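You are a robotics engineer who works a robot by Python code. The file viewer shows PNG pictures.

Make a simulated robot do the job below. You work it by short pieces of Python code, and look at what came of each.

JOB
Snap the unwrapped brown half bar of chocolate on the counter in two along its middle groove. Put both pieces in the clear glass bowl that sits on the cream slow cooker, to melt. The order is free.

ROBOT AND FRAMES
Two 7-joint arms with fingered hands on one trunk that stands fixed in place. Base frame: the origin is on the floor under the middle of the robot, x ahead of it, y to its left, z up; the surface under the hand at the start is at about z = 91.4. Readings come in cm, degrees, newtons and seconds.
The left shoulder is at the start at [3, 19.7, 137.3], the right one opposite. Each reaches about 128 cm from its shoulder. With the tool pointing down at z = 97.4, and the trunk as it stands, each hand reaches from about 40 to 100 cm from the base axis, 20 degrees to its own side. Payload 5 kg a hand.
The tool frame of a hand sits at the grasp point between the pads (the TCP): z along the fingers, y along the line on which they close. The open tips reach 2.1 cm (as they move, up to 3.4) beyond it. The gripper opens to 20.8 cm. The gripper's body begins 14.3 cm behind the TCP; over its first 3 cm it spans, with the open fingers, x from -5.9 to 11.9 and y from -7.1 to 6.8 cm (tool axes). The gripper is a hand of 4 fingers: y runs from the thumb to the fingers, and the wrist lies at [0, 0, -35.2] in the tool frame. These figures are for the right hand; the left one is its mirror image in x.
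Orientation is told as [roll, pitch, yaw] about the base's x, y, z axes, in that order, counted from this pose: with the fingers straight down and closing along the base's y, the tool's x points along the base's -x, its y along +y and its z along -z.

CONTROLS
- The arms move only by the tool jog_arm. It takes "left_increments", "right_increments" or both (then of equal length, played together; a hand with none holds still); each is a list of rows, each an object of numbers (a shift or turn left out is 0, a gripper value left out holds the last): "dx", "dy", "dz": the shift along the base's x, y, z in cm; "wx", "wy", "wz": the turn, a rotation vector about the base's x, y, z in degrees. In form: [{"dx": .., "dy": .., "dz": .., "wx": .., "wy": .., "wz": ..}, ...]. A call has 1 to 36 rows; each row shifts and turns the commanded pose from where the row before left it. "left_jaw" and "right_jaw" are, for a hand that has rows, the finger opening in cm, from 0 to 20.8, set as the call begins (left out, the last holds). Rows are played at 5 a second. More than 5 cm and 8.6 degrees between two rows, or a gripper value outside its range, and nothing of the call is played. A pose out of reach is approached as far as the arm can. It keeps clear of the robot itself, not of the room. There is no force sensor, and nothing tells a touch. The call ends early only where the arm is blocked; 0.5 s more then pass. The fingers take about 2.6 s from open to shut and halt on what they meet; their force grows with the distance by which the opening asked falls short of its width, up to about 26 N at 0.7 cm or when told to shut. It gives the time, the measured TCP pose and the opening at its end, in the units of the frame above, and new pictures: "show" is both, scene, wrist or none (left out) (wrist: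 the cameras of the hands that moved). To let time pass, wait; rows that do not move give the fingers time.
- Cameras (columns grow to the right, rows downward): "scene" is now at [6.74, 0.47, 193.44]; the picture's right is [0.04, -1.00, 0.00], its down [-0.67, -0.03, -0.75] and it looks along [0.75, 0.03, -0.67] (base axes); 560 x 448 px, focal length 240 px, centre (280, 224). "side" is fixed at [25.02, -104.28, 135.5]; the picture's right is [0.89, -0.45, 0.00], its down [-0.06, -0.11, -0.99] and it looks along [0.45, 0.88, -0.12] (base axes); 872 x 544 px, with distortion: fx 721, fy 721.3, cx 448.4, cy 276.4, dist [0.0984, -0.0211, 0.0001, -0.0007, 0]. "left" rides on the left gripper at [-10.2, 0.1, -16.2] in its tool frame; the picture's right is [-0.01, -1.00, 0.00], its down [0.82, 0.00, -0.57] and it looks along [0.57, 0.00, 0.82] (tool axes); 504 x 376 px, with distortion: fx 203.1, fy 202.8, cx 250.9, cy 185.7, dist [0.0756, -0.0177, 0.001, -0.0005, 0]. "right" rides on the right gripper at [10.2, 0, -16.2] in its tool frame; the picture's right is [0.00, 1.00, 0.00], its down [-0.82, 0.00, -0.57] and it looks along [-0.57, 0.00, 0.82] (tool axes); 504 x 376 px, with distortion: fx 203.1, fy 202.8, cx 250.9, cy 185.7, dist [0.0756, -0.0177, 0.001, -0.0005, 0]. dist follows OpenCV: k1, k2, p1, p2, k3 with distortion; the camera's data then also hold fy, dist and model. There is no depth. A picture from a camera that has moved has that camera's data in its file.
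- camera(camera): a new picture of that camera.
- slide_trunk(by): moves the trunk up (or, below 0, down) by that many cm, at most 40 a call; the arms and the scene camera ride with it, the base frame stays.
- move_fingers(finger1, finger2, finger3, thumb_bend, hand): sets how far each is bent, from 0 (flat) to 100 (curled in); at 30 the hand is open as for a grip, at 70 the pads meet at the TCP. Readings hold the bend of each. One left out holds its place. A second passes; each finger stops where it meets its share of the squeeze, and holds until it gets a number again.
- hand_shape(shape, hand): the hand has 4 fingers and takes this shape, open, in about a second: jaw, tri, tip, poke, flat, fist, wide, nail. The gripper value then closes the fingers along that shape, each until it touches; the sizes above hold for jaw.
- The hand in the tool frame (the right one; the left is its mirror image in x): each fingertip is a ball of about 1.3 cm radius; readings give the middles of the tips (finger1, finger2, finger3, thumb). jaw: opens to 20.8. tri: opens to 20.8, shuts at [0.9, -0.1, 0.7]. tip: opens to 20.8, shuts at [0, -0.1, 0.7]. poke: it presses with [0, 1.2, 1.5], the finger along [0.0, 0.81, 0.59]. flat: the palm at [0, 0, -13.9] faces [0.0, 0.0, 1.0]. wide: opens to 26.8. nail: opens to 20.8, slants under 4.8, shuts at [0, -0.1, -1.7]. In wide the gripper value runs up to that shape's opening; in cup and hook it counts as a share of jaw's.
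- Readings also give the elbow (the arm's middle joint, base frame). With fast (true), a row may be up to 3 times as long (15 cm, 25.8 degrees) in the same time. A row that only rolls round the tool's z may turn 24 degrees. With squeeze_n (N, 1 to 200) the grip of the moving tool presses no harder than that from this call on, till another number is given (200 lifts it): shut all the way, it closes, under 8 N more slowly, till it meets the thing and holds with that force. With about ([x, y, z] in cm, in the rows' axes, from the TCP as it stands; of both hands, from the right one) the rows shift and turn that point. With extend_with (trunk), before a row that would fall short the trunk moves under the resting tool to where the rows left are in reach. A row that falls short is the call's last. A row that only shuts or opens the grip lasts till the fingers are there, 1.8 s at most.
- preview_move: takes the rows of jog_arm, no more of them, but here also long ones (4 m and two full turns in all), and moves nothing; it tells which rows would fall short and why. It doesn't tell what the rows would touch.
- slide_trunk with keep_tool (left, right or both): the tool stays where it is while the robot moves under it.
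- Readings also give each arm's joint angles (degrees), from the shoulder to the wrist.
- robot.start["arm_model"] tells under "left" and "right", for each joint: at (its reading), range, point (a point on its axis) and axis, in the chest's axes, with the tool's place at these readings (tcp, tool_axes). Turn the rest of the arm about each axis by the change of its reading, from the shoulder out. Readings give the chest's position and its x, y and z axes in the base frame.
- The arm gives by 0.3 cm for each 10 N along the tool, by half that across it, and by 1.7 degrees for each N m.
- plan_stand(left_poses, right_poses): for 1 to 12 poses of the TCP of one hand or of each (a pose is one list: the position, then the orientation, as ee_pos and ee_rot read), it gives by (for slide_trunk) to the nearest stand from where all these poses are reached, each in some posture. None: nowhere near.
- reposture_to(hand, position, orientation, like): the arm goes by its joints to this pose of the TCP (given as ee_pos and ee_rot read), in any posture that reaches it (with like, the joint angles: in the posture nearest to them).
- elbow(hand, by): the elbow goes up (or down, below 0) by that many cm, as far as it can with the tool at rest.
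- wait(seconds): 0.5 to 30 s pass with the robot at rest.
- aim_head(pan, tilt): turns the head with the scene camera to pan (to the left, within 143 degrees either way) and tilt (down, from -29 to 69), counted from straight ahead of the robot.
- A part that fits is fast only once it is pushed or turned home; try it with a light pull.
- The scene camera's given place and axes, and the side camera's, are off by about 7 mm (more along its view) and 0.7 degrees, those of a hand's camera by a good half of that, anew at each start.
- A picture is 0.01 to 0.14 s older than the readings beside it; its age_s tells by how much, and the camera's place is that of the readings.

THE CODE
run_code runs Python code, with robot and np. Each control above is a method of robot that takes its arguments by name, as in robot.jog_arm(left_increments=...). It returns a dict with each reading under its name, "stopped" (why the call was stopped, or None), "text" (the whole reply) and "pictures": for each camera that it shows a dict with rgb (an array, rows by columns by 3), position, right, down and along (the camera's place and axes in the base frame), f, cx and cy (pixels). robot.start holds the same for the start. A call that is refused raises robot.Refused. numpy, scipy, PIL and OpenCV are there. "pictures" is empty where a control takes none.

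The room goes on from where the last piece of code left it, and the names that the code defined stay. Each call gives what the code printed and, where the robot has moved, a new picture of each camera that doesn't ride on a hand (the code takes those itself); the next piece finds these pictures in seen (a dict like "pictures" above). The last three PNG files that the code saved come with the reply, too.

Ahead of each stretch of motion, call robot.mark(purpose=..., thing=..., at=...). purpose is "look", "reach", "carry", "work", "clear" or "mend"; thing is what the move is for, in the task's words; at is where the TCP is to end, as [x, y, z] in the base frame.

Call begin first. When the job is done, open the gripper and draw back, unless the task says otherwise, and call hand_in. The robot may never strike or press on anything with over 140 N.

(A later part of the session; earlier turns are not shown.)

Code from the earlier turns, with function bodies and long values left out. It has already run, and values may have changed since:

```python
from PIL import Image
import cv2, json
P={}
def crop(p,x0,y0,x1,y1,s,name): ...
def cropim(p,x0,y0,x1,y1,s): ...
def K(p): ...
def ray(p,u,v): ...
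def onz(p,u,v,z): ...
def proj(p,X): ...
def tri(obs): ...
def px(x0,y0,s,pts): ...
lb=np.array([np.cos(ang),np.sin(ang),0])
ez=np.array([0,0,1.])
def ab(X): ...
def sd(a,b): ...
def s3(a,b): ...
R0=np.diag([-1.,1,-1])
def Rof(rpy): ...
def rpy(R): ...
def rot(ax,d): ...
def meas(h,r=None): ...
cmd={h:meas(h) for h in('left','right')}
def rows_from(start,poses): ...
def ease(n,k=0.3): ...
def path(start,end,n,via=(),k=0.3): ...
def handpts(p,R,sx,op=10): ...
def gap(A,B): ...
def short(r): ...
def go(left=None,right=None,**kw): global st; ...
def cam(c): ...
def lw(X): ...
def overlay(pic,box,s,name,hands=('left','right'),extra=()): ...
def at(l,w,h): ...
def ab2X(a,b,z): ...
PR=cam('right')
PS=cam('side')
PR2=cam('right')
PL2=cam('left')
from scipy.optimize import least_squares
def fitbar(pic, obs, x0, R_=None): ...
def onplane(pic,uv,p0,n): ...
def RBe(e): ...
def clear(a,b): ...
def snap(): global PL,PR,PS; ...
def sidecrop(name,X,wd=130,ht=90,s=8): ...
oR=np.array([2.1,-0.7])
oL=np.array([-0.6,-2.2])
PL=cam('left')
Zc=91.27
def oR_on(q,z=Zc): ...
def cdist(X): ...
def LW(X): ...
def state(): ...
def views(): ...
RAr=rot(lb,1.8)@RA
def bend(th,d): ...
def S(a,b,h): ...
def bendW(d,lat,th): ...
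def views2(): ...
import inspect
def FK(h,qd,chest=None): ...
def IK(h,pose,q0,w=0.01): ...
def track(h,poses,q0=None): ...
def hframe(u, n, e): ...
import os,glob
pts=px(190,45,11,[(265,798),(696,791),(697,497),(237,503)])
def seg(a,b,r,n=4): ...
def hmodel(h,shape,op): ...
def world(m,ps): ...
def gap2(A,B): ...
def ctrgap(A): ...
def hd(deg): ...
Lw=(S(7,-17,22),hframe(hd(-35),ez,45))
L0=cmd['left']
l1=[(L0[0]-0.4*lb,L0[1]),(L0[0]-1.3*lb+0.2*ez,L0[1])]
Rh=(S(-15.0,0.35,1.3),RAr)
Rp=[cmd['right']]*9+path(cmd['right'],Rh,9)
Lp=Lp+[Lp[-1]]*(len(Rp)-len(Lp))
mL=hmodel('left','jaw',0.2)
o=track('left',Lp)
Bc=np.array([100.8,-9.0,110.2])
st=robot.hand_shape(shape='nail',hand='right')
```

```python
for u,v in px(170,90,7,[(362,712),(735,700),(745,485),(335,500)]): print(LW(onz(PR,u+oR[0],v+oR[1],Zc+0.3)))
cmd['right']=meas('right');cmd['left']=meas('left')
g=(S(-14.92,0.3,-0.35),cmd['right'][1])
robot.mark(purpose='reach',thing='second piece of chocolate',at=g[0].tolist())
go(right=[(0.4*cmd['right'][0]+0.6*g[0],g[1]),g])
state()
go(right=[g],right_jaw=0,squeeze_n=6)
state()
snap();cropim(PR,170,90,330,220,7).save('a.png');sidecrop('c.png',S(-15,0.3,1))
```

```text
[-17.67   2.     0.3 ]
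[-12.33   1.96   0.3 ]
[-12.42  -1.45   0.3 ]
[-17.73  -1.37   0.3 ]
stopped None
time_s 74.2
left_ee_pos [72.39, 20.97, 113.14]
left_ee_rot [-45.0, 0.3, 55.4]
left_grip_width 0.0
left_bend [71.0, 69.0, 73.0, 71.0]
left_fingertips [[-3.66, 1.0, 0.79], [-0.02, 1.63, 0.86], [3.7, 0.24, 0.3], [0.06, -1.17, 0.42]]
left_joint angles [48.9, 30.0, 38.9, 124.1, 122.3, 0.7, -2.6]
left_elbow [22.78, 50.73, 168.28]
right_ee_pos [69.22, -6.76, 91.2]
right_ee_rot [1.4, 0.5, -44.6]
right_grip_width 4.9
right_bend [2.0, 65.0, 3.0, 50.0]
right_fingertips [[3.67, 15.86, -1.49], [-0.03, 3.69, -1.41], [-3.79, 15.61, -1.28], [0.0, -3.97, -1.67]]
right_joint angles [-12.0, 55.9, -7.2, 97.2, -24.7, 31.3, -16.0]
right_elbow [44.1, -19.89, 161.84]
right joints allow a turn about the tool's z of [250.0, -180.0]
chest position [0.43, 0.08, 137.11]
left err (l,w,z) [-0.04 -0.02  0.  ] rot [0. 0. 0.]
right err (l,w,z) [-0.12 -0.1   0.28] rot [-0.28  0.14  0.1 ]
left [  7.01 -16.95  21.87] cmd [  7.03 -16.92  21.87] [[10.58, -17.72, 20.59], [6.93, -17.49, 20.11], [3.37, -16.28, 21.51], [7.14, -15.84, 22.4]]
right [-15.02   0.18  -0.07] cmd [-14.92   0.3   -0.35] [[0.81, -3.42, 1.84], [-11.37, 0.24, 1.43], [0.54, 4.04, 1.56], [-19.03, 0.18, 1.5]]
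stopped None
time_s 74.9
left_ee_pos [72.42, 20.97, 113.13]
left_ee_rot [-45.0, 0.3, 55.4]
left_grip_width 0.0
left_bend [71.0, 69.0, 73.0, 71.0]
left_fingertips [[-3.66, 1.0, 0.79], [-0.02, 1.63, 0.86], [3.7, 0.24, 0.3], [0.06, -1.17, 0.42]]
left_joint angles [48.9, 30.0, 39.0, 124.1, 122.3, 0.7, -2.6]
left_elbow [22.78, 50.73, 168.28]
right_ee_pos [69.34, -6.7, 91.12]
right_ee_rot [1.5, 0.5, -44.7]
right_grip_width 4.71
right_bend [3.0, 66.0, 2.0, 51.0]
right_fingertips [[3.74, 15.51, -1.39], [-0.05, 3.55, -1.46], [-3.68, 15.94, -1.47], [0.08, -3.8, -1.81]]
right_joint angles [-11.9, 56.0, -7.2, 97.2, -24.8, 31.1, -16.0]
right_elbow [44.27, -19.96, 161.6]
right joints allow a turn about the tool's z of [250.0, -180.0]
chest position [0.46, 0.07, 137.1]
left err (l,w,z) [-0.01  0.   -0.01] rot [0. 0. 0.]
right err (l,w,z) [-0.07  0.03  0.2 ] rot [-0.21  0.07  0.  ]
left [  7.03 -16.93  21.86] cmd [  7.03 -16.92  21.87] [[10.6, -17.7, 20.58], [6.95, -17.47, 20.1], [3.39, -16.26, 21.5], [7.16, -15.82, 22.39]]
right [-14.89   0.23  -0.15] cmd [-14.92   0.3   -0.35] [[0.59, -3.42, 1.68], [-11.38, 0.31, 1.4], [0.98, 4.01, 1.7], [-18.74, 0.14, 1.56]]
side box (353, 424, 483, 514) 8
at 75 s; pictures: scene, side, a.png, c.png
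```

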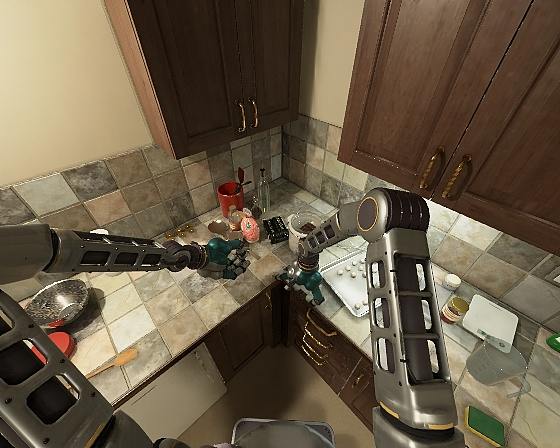

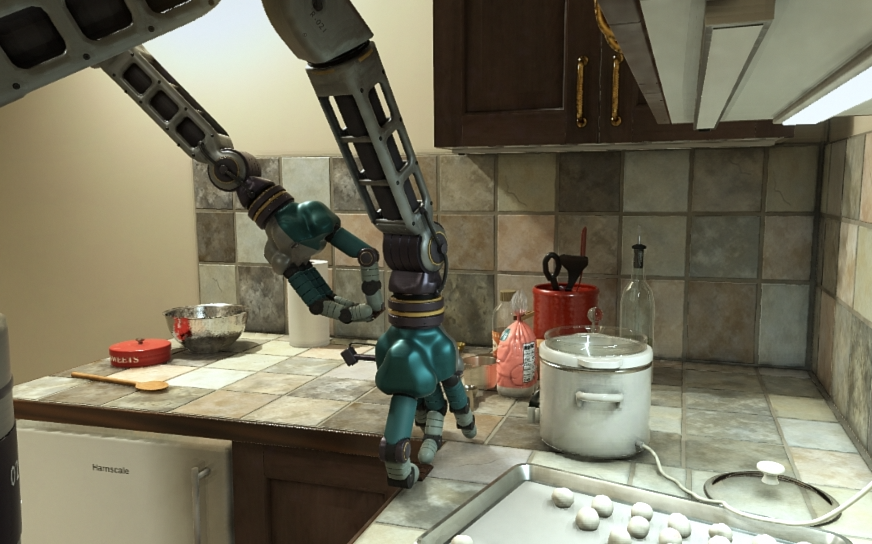

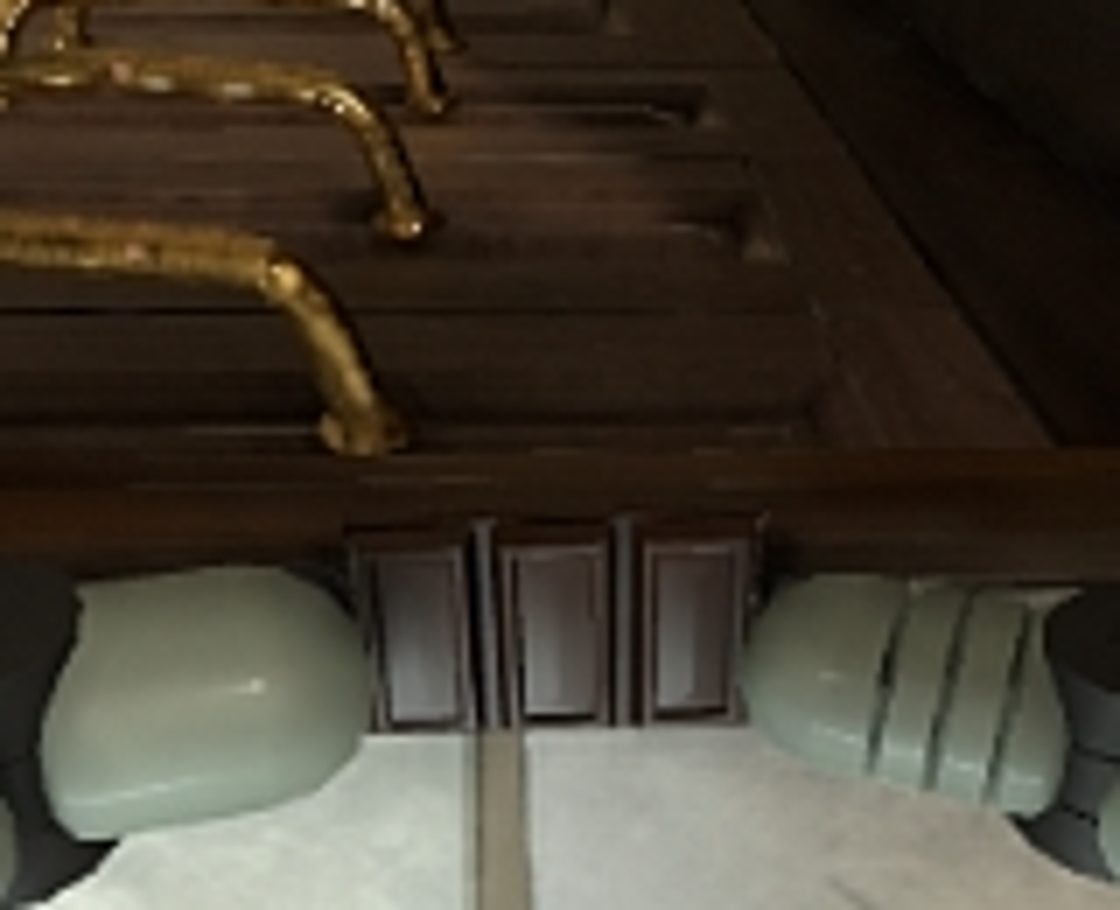

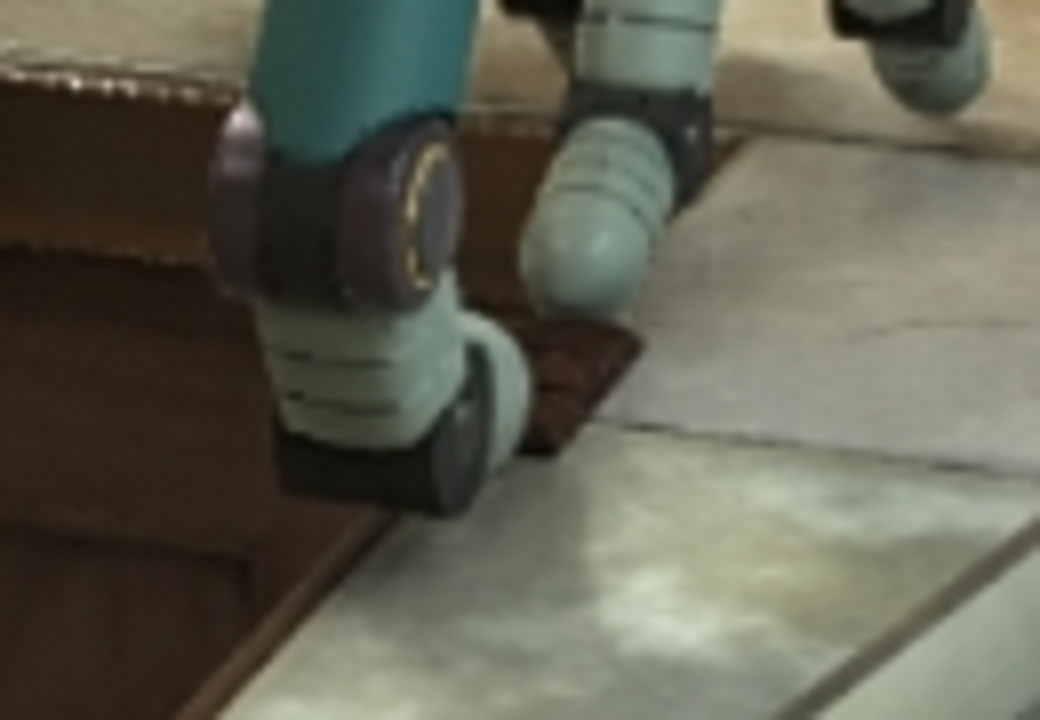

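```python
p0,Rg=cmd['right']
ups=[(p0+ez*z+lb*b_,Rg) for z,b_ in((0.4,0),(1.0,0.1),(1.8,0.5),(2.6,1.3),(3.4,2.3))]
robot.mark(purpose='carry',thing='second piece of chocolate',at=[100.8,-9.0,108.0])
go(right=ups)
state()
snap();cropim(PR,170,90,330,220,7).save('a.png');Image.fromarray(PL['rgb']).resize((1260,940),Image.LANCZOS).save('b.png');sidecrop('c.png',S(-15,2.5,3))
```

```text
stopped None
time_s 76.4
left_ee_pos [72.42, 20.96, 113.13]
left_ee_rot [-45.0, 0.3, 55.4]
left_grip_width 0.0
left_bend [71.0, 69.0, 73.0, 71.0]
left_fingertips [[-3.66, 1.0, 0.79], [-0.02, 1.63, 0.86], [3.7, 0.24, 0.3], [0.06, -1.17, 0.42]]
left_joint angles [49.0, 30.0, 39.0, 124.1, 122.3, 0.7, -2.6]
left_elbow [22.48, 50.46, 168.32]
right_ee_pos [71.04, -8.37, 94.29]
right_ee_rot [1.7, 0.7, -44.6]
right_grip_width 4.36
right_bend [21.0, 66.0, 25.0, 52.0]
right_fingertips [[3.67, 13.16, 0.3], [-0.03, 3.52, -1.55], [-3.74, 12.53, 0.6], [0.02, -3.77, -1.8]]
right_joint angles [-10.2, 53.4, -5.9, 95.5, -24.1, 34.8, -18.6]
right_elbow [43.31, -21.64, 162.9]
right joints allow a turn about the tool's z of [250.0, -180.0]
chest position [0.58, 0.17, 137.14]
left err (l,w,z) [-0.01 -0.01 -0.01] rot [0. 0. 0.]
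right err (l,w,z) [ 0.01  0.02 -0.03] rot [0.07 0.07 0.1 ]
left [  7.02 -16.93  21.86] cmd [  7.03 -16.92  21.87] [[10.6, -17.69, 20.58], [6.94, -17.46, 20.1], [3.38, -16.25, 21.5], [7.16, -15.81, 22.39]]
right [-14.9    2.61   3.02] cmd [-14.92   2.6    3.05] [[-1.72, -1.01, 3.16], [-11.43, 2.67, 4.67], [-2.37, 6.39, 2.75], [-18.72, 2.6, 4.71]]
side box (366, 413, 496, 503) 8
at 76 s; pictures: scene, side, a.png, b.png, c.png
```

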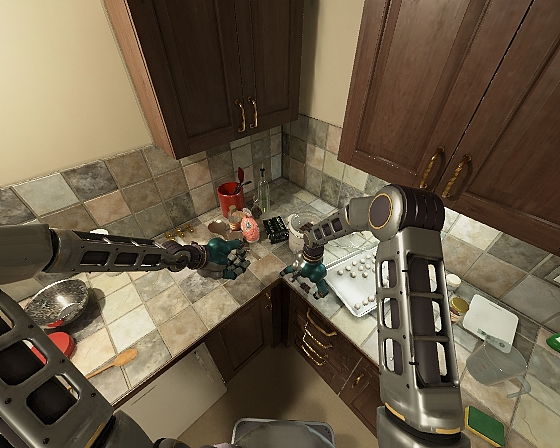

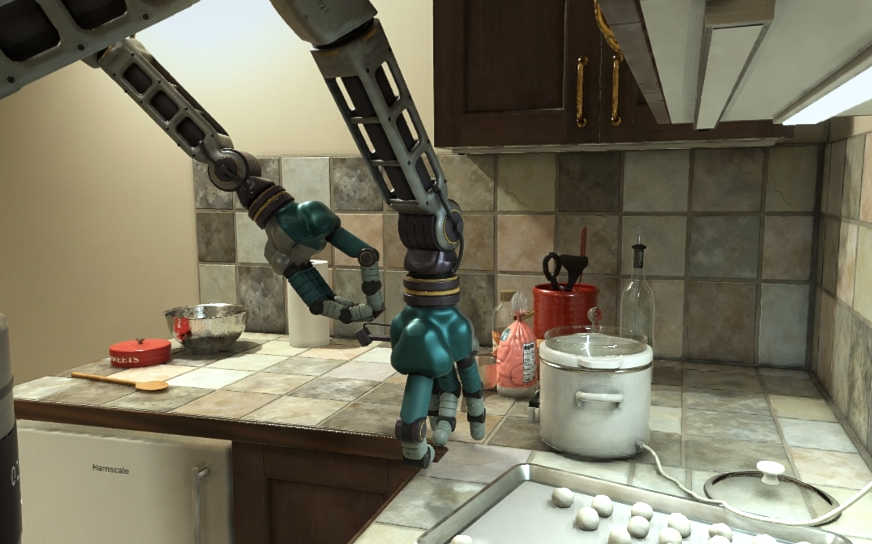

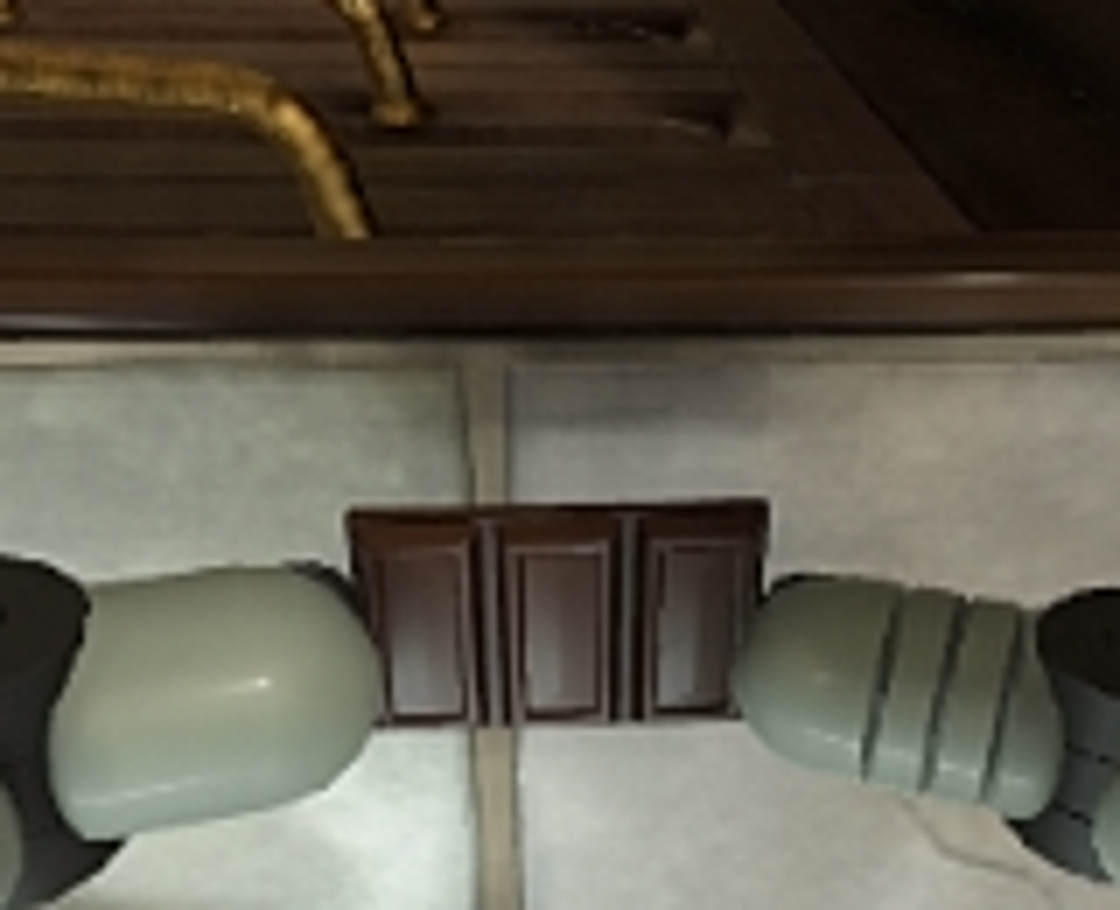

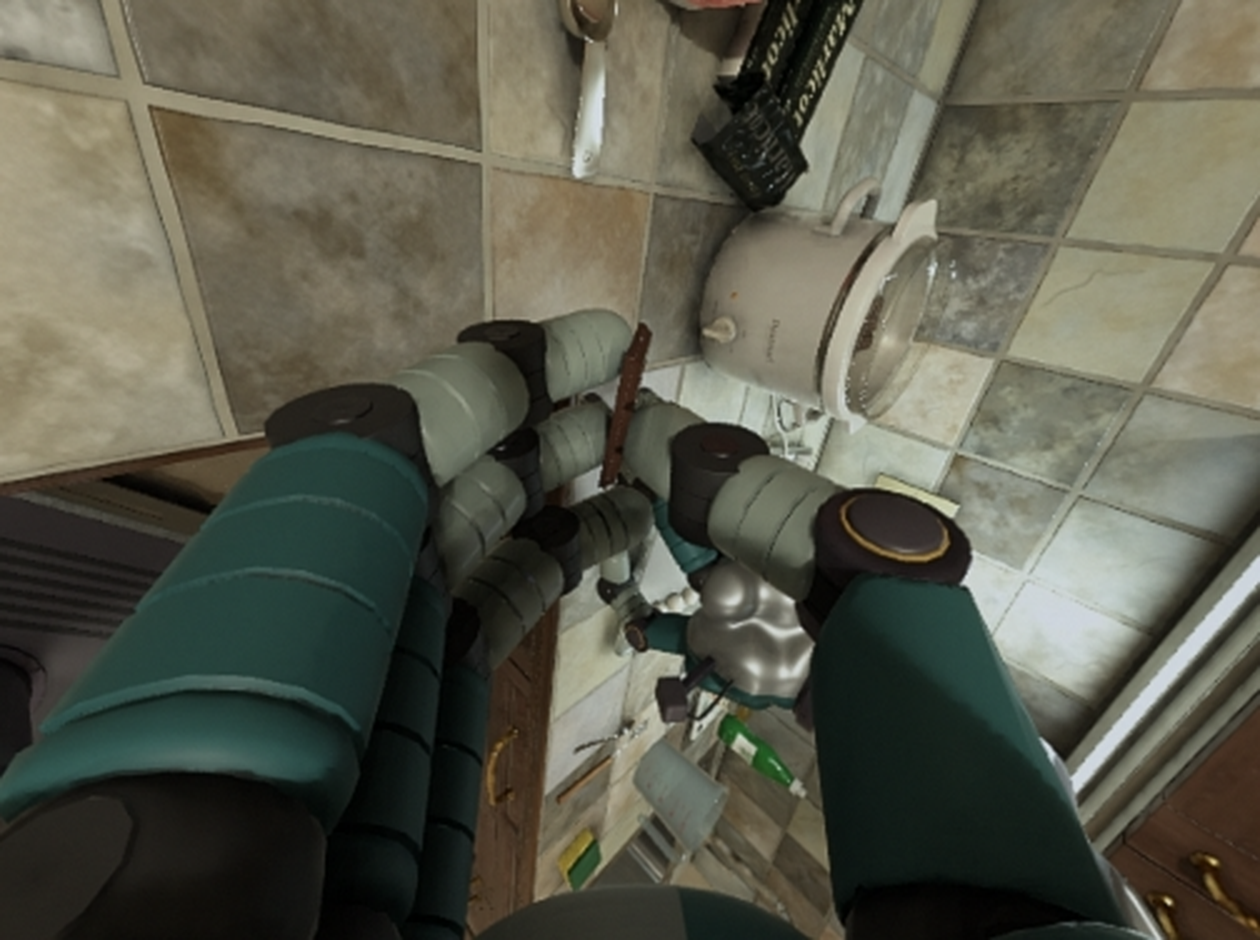

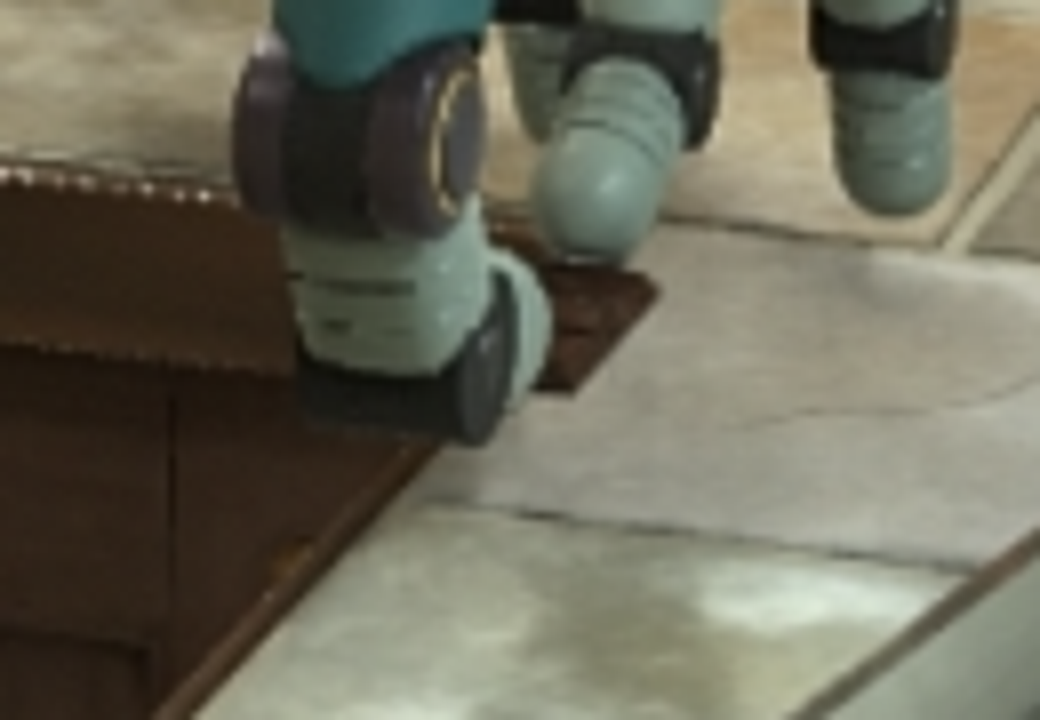

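```python
r_=robot.camera(camera='right');print({k:r_[k] for k in r_ if k in('time_s','right_bend','right_fingertips','right_grip_width')})
snap()
def ring(pic,box,s,name,rings,off=(0,0),gain=1.0):
    im=np.clip(np.array(cropim(pic,*box,s))*gain,0,255).astype('uint8')
    for c_,rad,col in rings:
        t=np.linspace(0,2*np.pi,40);X=np.array(c_)+rad*np.stack([np.cos(t),np.sin(t),0*t],1)
        for q in (proj(pic,X)-off+0.5-box[:2])*s: cv2.circle(im,(int(q[0]),int(q[1])),2,col,-1)
    Image.fromarray(im).save(name)
rg=[(Bc,8.6,(255,0,255)),(Bc-2.2*ez,9.6,(0,255,0))]
ring(PL,(300,60,410,190),8,'a.png',rg,oL,1.3);ring(PS,(520,315,670,395),7,'b.png',rg)
ring(P['scene'],(275,195,335,255),16,'c.png',rg)
```

```text
{}
at 76 s; pictures: a.png, b.png, c.png
```

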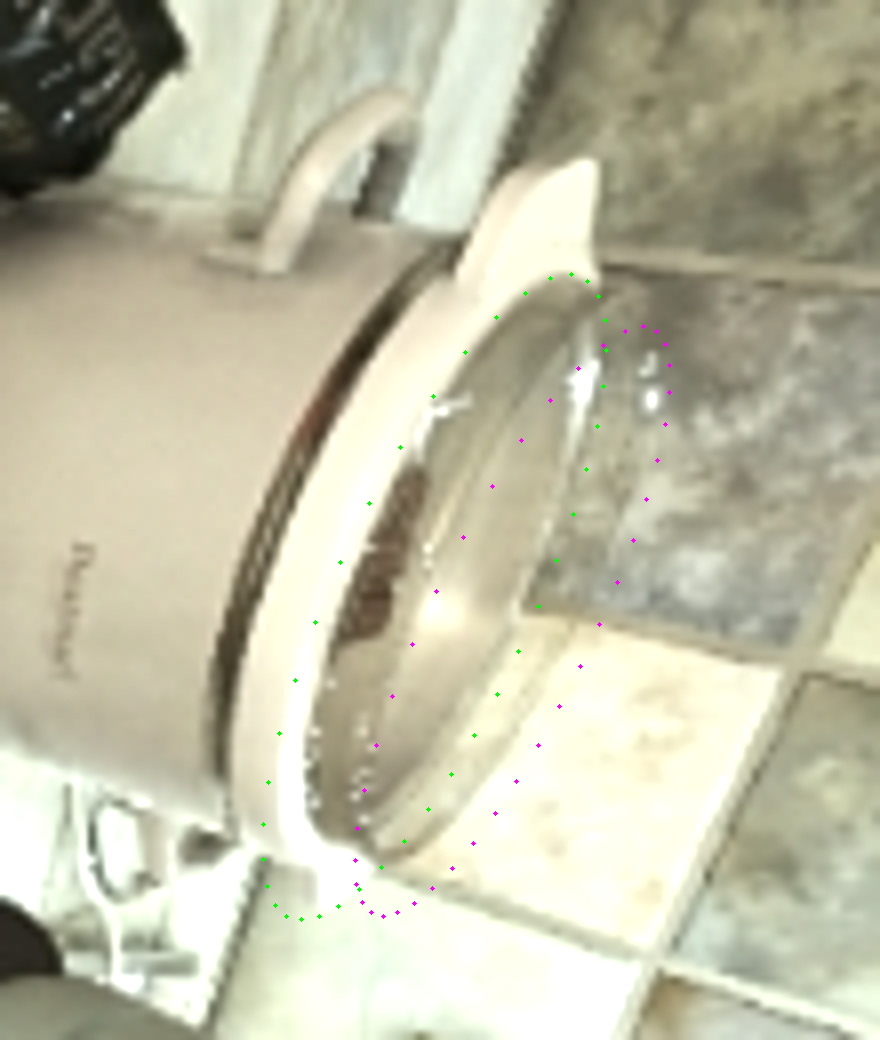

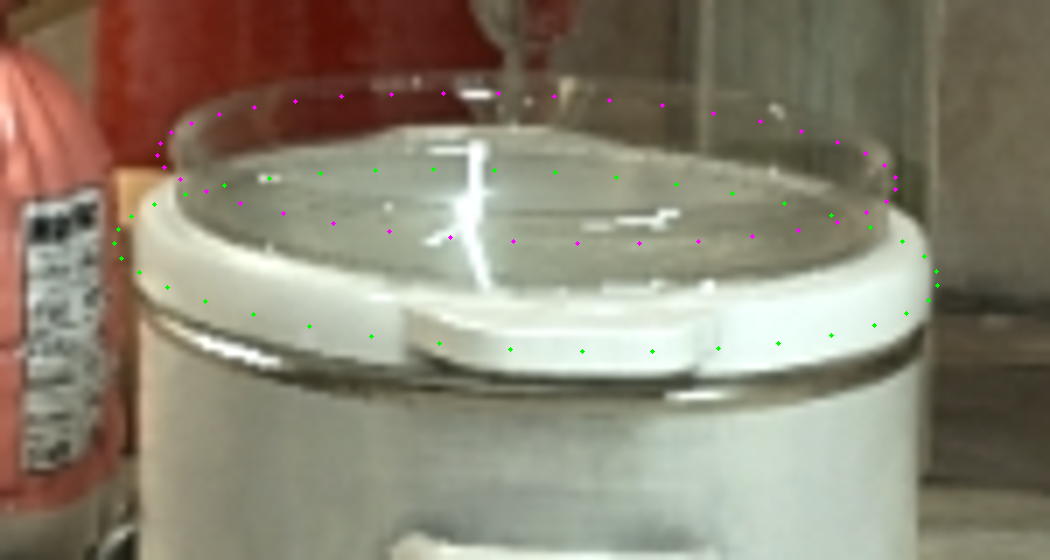

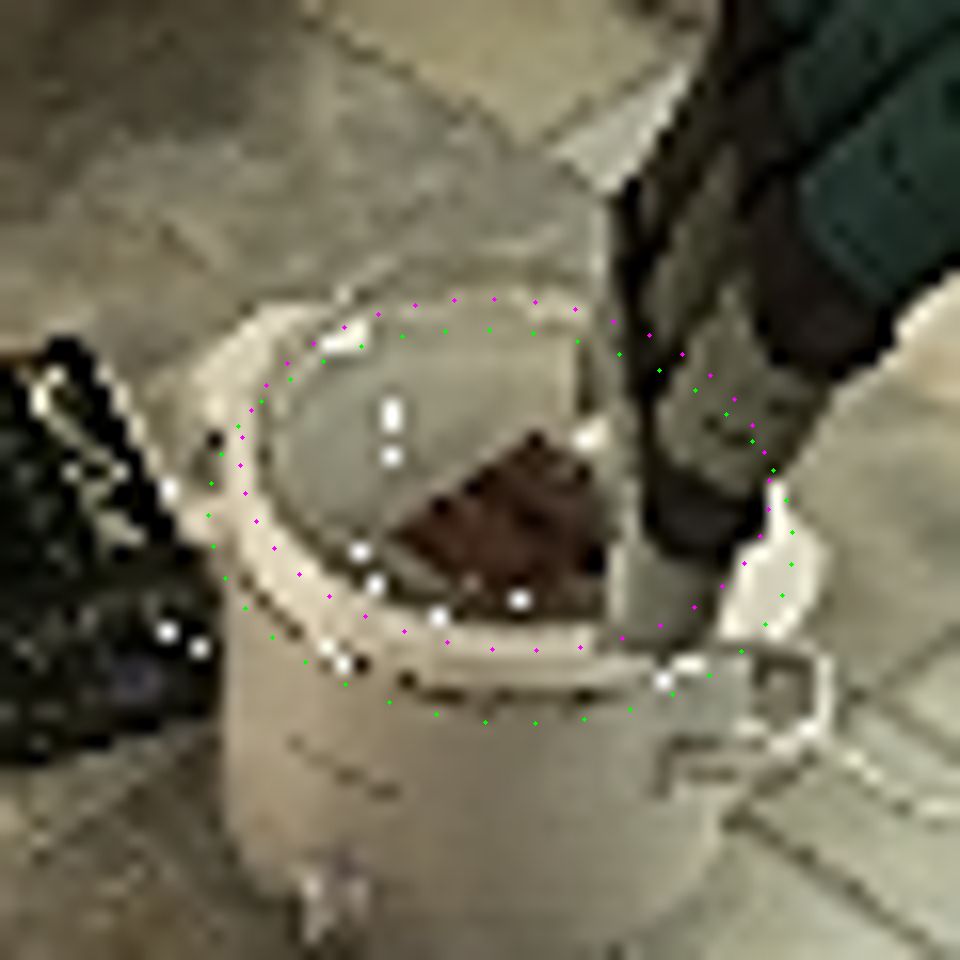

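```python
Bc=S(6.8,24.4,19.0);print(Bc)
def rimgap(A,c_=None,rad=8.4):
    c_=Bc if c_ is None else c_
    d=A[0]-c_;rr=np.hypot(d[:,0],d[:,1]);return np.hypot(rr-rad,np.maximum(d[:,2],0))-A[1]-0.15
def cookgap(A):
    d=A[0]-Bc;rr=np.hypot(d[:,0],d[:,1]);return (np.hypot(np.maximum(rr-12.5,0),np.maximum(d[:,2],0))-A[1]).min()
def cabgap(A):
    X=np.array([LW(x) for x in A[0]]);return (np.sqrt(np.maximum(X[:,0]+4,0)**2+np.maximum(31.5-X[:,1],0)**2+np.maximum(144-Zc-X[:,2],0)**2)-A[1]).min()
def nailm(op,idle):
    P_=[((0,0,-35),6.0),((0,0,-28),5.2),((0,0,-19),6.8),((10.2,0,-16.2),2.3),((7.5,0,-18),2)]
    for x,t in((3.7,idle[0]),(-3.7,idle[1])):
        t=np.array(t);ch=[(x,3.5,-14),(x,3.5+0.6*(t[1]-3.5),-8.2),(x,3.5+0.92*(t[1]-3.5),t[2]-4),t]
        P_+=seg(ch[0],ch[1],1.8)+seg(ch[1],ch[2],1.55)+seg(ch[2],ch[3],1.35)
    ch=[(0,3.5,-14),(0,7.2+op*.25,-8),(0,4.7+op*.45,-3.0),(0,1.3+op/2,-1.5)];P_+=seg(ch[0],ch[1],1.8)+seg(ch[1],ch[2],1.55)+seg(ch[2],ch[3],1.35)
    ch=[(0,-4,-14),(0,-8-op*.25,-8),(0,-5-op*.45,-3.2),(0,-1.5-op/2,-1.8)];P_+=seg(ch[0],ch[1],2.0)+seg(ch[1],ch[2],1.8)+seg(ch[2],ch[3],1.55)
    return np.array([p for p,r in P_],float),np.array([r for p,r in P_])
ft=np.array(st['right_fingertips']);mR=nailm(4.4,(ft[0],ft[2]))
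for yw in(-10,):
  for tl in(18,22,26):
    Rd=rot(ez,yw)@rot(np.array([0,1.,0]),-tl)@R0
    hov=(Bc+6.5*ez-1.5*hd(yw),Rd)
    Rp=path(cmd['right'],hov,20,via=[S(-12,4,17),S(-4,8,28)],k=0.25)
    o=track('right',Rp+[(Bc-1.5*ez,Rd)]);print(yw,tl,o[-2],o[-1],Rd[:,2])
Rd=rot(ez,-10)@rot(np.array([0,1.,0]),-22)@R0
hov=(Bc+6.5*ez-1.5*hd(-10),Rd)
Rp=path(cmd['right'],hov,20,via=[S(-12,4,17),S(-4,8,28)],k=0.25)
Lm=world(mL,cmd['left'])
for ps in Rp:
    A_=world(mR,ps);print(LW(ps[0]),round(cookgap(A_),1),round(cabgap(A_),1),round(gap2(A_,Lm),1))
print(robot.preview_move(right_increments=rows_from(cmd['right'],Rp+[(Bc-1.5*ez,Rd)]))['text'])
```

```text
[101.79  -8.11 110.27]
-10 18 (array([-10.39,  64.04,   2.36,  44.  , -31.67,  61.4 , -59.13]), np.float64(0.00220267297569307), np.float64(42.00393149617813)) (array([ -8.51,  70.15,   1.97,  41.26, -32.1 ,  57.43, -59.28]), np.float64(0.0022683816771478507), np.float64(39.261236391202004)) [ 0.3  -0.05 -0.95]
-10 22 (array([-11.34,  60.32,   0.6 ,  52.77, -34.25,  53.59, -54.83]), np.float64(0.001313243395385913), np.float64(50.77143536437555)) (array([ -9.49,  66.37,  -0.03,  50.42, -34.9 ,  49.3 , -54.46]), np.float64(0.0013540048956620476), np.float64(48.420555569030185)) [ 0.37 -0.07 -0.93]
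-10 26 (array([-12.75,  57.54,  -1.73,  59.92, -37.23,  46.47, -50.19]), np.float64(0.0009009917346956607), np.float64(57.91760407442762)) (array([-10.98,  63.68,  -2.67,  57.68, -38.08,  41.98, -49.26]), np.float64(0.0012644128710650772), np.float64(54.323817095566646)) [ 0.43 -0.08 -0.9 ]
[-14.77   2.67   3.76] 6.3 25.9 16.7
[-14.51   2.8    4.87] 6.3 25.7 16.1
[-14.11   2.99   6.37] 6.1 25.4 15.4
[-13.55   3.28   8.25] 5.9 25.0 14.6
[-12.78   3.71  10.47] 5.6 24.7 13.9
[-11.81   4.28  12.82] 5.2 24.5 13.2
[-10.72   4.98  15.08] 4.7 24.3 12.8
[-9.49  5.84 17.21] 4.1 24.0 12.6
[-8.14  6.88 19.18] 3.4 23.7 12.6
[-6.67  8.11 20.95] 3.3 22.8 13.1
[-5.11  9.53 22.47] 3.8 21.3 13.8
[-3.49 11.14 23.72] 4.5 19.7 14.8
[-1.84 12.91 24.68] 5.3 18.0 16.2
[-0.19 14.81 25.34] 5.9 16.4 17.8
[ 1.43 16.82 25.72] 6.1 14.9 19.5
[ 2.87 18.73 25.85] 5.4 13.6 21.2
[ 4.03 20.33 25.82] 4.8 12.7 22.6
[ 4.92 21.61 25.71] 4.3 12.0 23.8
[ 5.55 22.56 25.59] 3.9 11.6 24.6
[ 5.95 23.16 25.5 ] 3.7 11.4 25.2
every row is in reach
right fingertips at the last pose, as now bent (base frame): [[100.8, 5.3, 107.2], [101.9, -4.7, 110.2], [107.5, 3.4, 109.7], [100.5, -11.8, 110.5]]
at 76 s; pictures: scene, side
```

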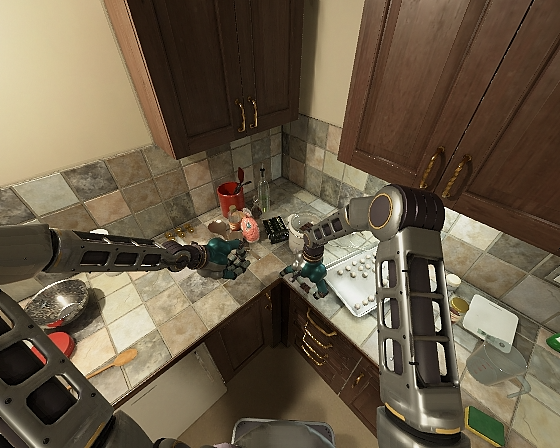

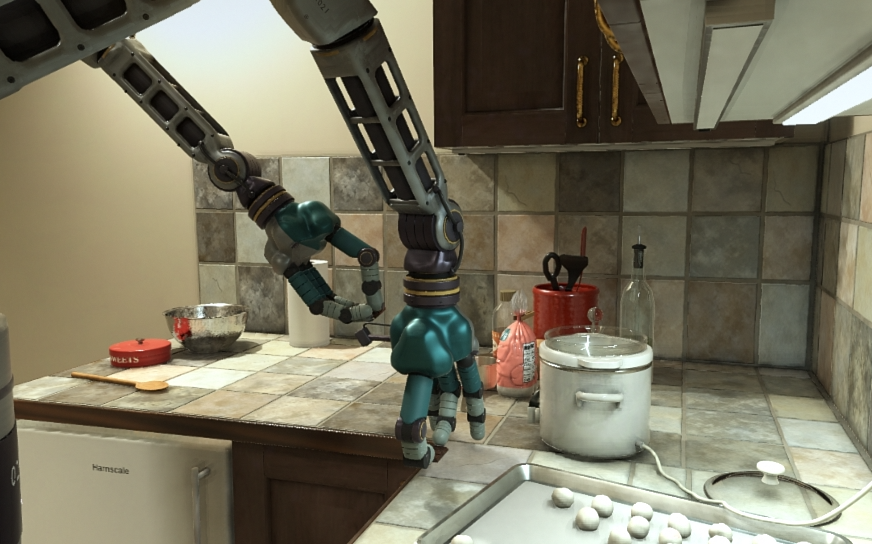

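```python
Rd=rot(ez,-10)@rot(np.array([0,1.,0]),-18)@R0
hov=(Bc+7*ez-0.7*hd(-10),Rd)
Rp=path(cmd['right'],hov,21,via=[S(-12.5,4,18),S(-4.5,7.5,30)],k=0.25)
robot.mark(purpose='carry',thing='second piece of chocolate to the glass bowl',at=(Bc-0.5*ez).tolist())
go(right=Rp)
state();snap()
rg=[(Bc,8.5,(255,0,255))]
ring(PR,(130,50,380,290),4,'a.png',rg,oR);ring(PS,(490,250,700,400),5,'b.png',rg);ring(PL,(290,50,470,230),5.5,'c.png',rg,oL)
```

```text
stopped None
time_s 81.7
left_ee_pos [72.44, 20.97, 113.12]
left_ee_rot [-45.0, 0.3, 55.3]
left_grip_width 0.0
left_bend [71.0, 69.0, 73.0, 71.0]
left_fingertips [[-3.66, 1.0, 0.79], [-0.02, 1.63, 0.86], [3.7, 0.24, 0.3], [0.06, -1.17, 0.42]]
left_joint angles [48.9, 29.9, 39.0, 124.2, 122.2, 0.8, -2.6]
left_elbow [22.75, 50.52, 168.32]
right_ee_pos [101.3, -8.09, 117.4]
right_ee_rot [0.3, -18.4, -9.8]
right_grip_width 4.27
right_bend [25.0, 66.0, 25.0, 52.0]
right_fingertips [[3.76, 12.39, 0.59], [-0.03, 3.52, -1.55], [-3.74, 12.53, 0.6], [-0.04, -3.67, -1.86]]
right_joint angles [-10.3, 63.6, 2.6, 43.4, -31.6, 61.7, -59.8]
right_elbow [46.85, -18.18, 156.46]
right joints allow a turn about the tool's z of [250.0, -120.0]
chest position [0.65, 0.26, 137.09]
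left err (l,w,z) [ 0.    0.01 -0.02] rot [ 0.  -0.  -0.1]
right err (l,w,z) [0.21 0.07 0.13] rot [ 0.21 -0.44  0.29]
left [  7.04 -16.92  21.85] cmd [  7.03 -16.92  21.87] [[10.62, -17.68, 20.57], [6.96, -17.46, 20.09], [3.4, -16.25, 21.49], [7.18, -15.8, 22.38]]
right [ 6.47 24.03 26.13] cmd [ 6.4  23.82 26.  ] [[14.74, 14.2, 24.44], [9.1, 21.65, 27.63], [18.9, 19.98, 26.8], [3.14, 25.68, 27.89]]
at 82 s; pictures: scene, side, a.png, b.png, c.png
```

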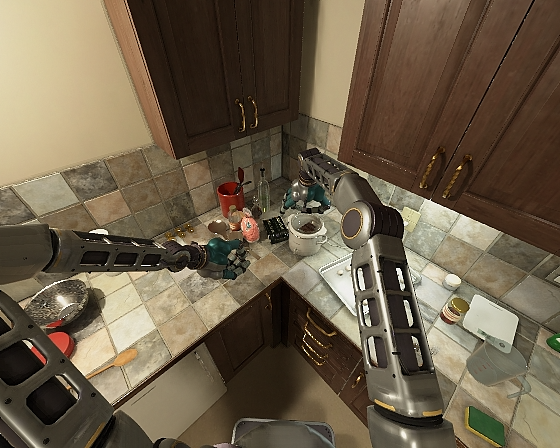

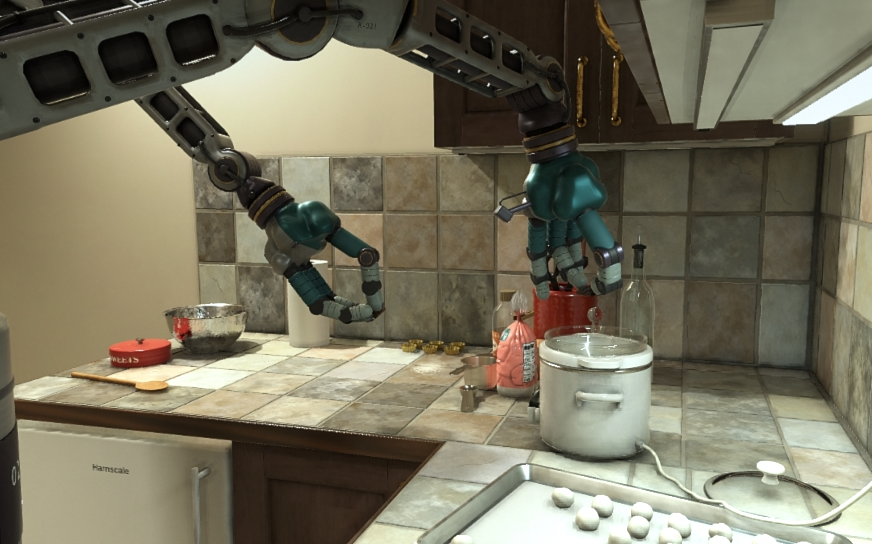

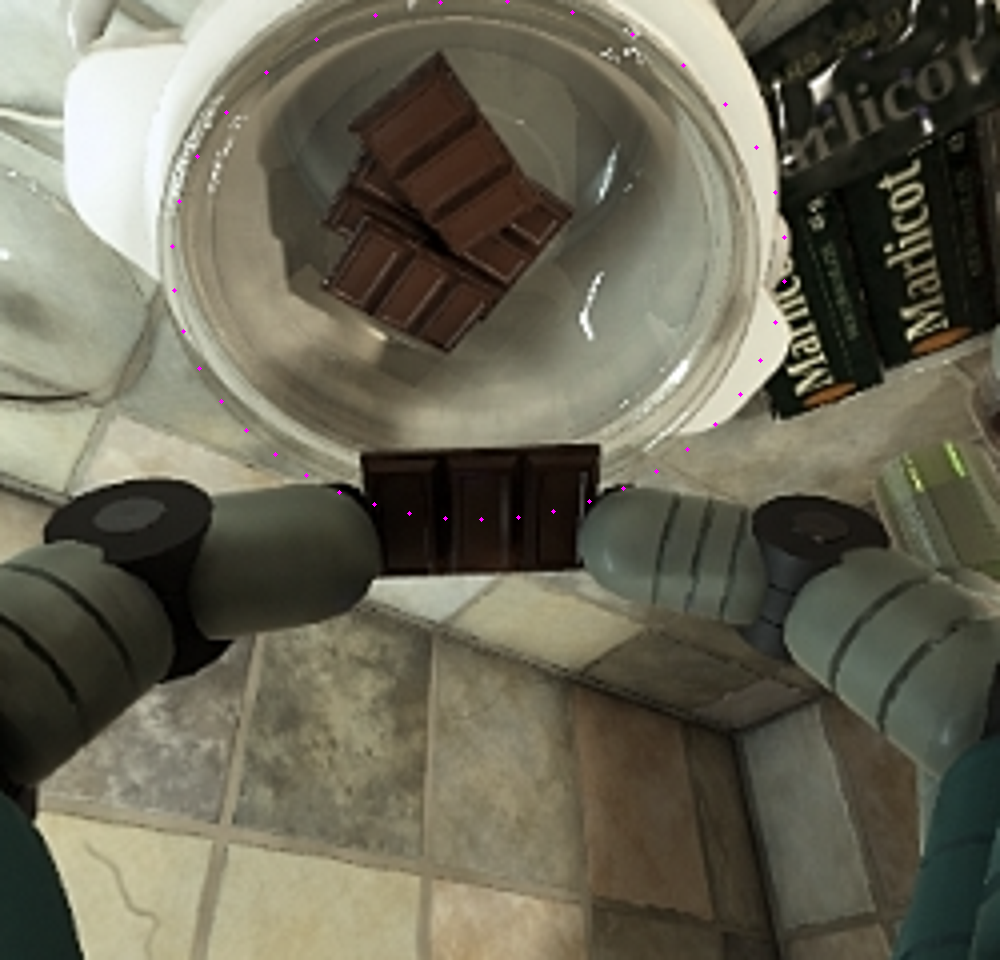

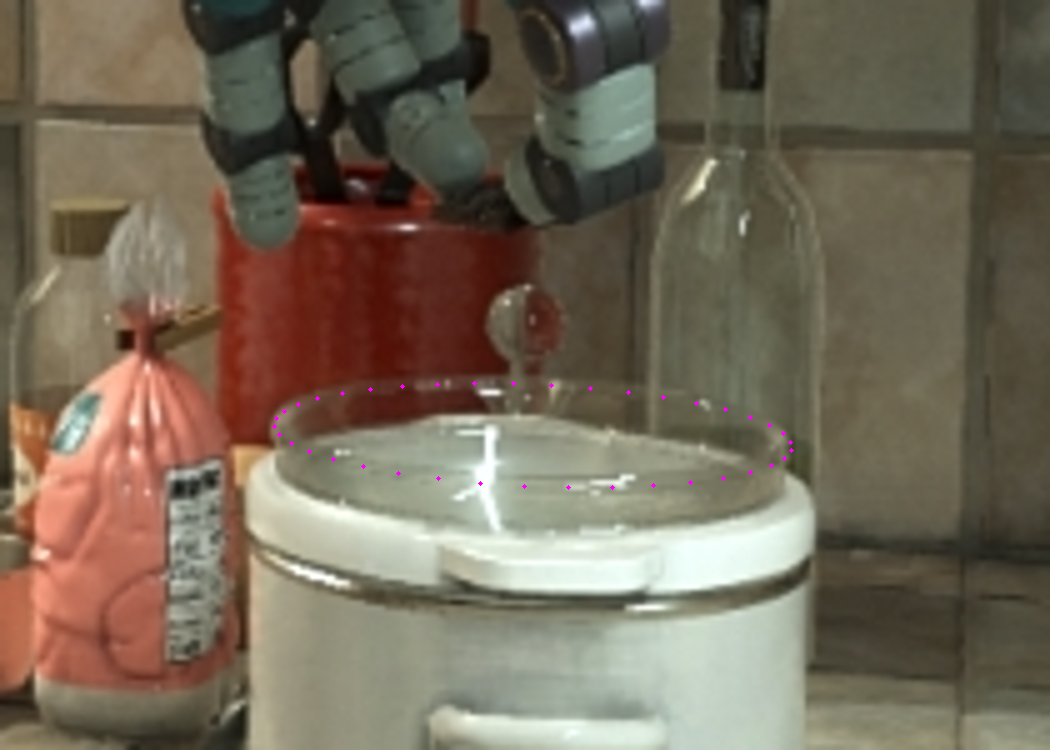

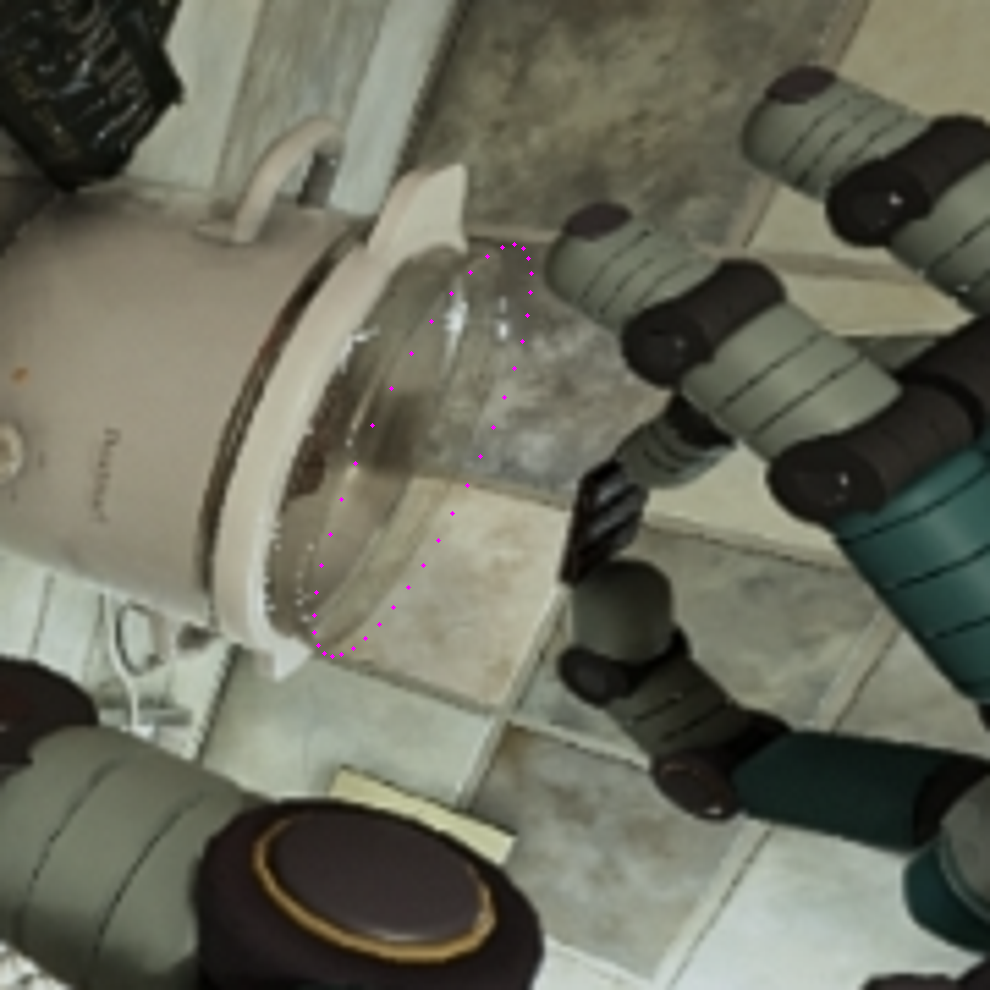

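```python
obsR=np.array(px(130,50,4,[(160,240),(180,340),(240,420),(330,475),(620,470),(700,415),(750,320),(765,220),(735,110),(660,25),(200,100)]))+oR
obsL=np.array(px(290,50,5.5,[(520,300),(490,392),(440,508),(385,600),(330,652),(310,595),(325,520),(356,465)]))+oL
def fr_(x):
    t=np.linspace(0,2*np.pi,1500);X=x[:3]+x[3]*np.stack([np.cos(t),np.sin(t),0*t],1);out=[]
    for pic,ob in((PR,obsR),(PL,obsL)):
        uv=proj(pic,X);out+=[np.linalg.norm(uv-o,axis=1).min() for o in ob]
    return np.array(out)
s_=least_squares(fr_,np.r_[Bc,8.4],diff_step=1e-3);print(s_.x,LW(s_.x[:3]),s_.fun)
Bc=s_.x[:3];Br=s_.x[3]
for u,v in px(130,50,4,[(440,52),(350,125),(572,212),(447,352),(325,288),(325,220)]): print('pile',onz(PR,u+oR[0],v+oR[1],Zc+13)-Bc)
p,R=meas('right')
for nm_,a_,b_ in(('thumb DIP',(130,560),(600,675)),('finger DIP',(815,565),(690,420))):
    (u,v),=px(130,50,4,[a_]);o,w=ray(PR,u+oR[0],v+oR[1]);o=R.T@(o-p);w=R.T@w;print(nm_,o-w*o[0]/w[0])
ring(PR,(130,30,380,270),4,'a.png',[(Bc,Br,(255,0,255))],oR);ring(PS,(490,250,700,400),5,'b.png',[(Bc,Br,(255,0,255))])
```

```text
[101.2   -8.39 109.98   8.39] [ 6.19 24.17 18.71] [0.55 0.81 0.82 0.14 0.61 1.15 1.41 1.28 0.35 1.44 0.34 1.1  0.98 1.28 1.27 1.85 1.02 0.11 1.66]
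pile [-4.6   0.1  -5.71]
pile [-3.13 -2.99 -5.71]
pile [ 0.83  3.39 -5.71]
pile [ 5.78 -1.88 -5.71]
pile [ 2.18 -5.61 -5.71]
pile [-0.33 -4.75 -5.71]
thumb DIP [ 0.   -7.56 -1.68]
finger DIP [ 0.    7.22 -1.94]
at 82 s; pictures: a.png, b.png
```

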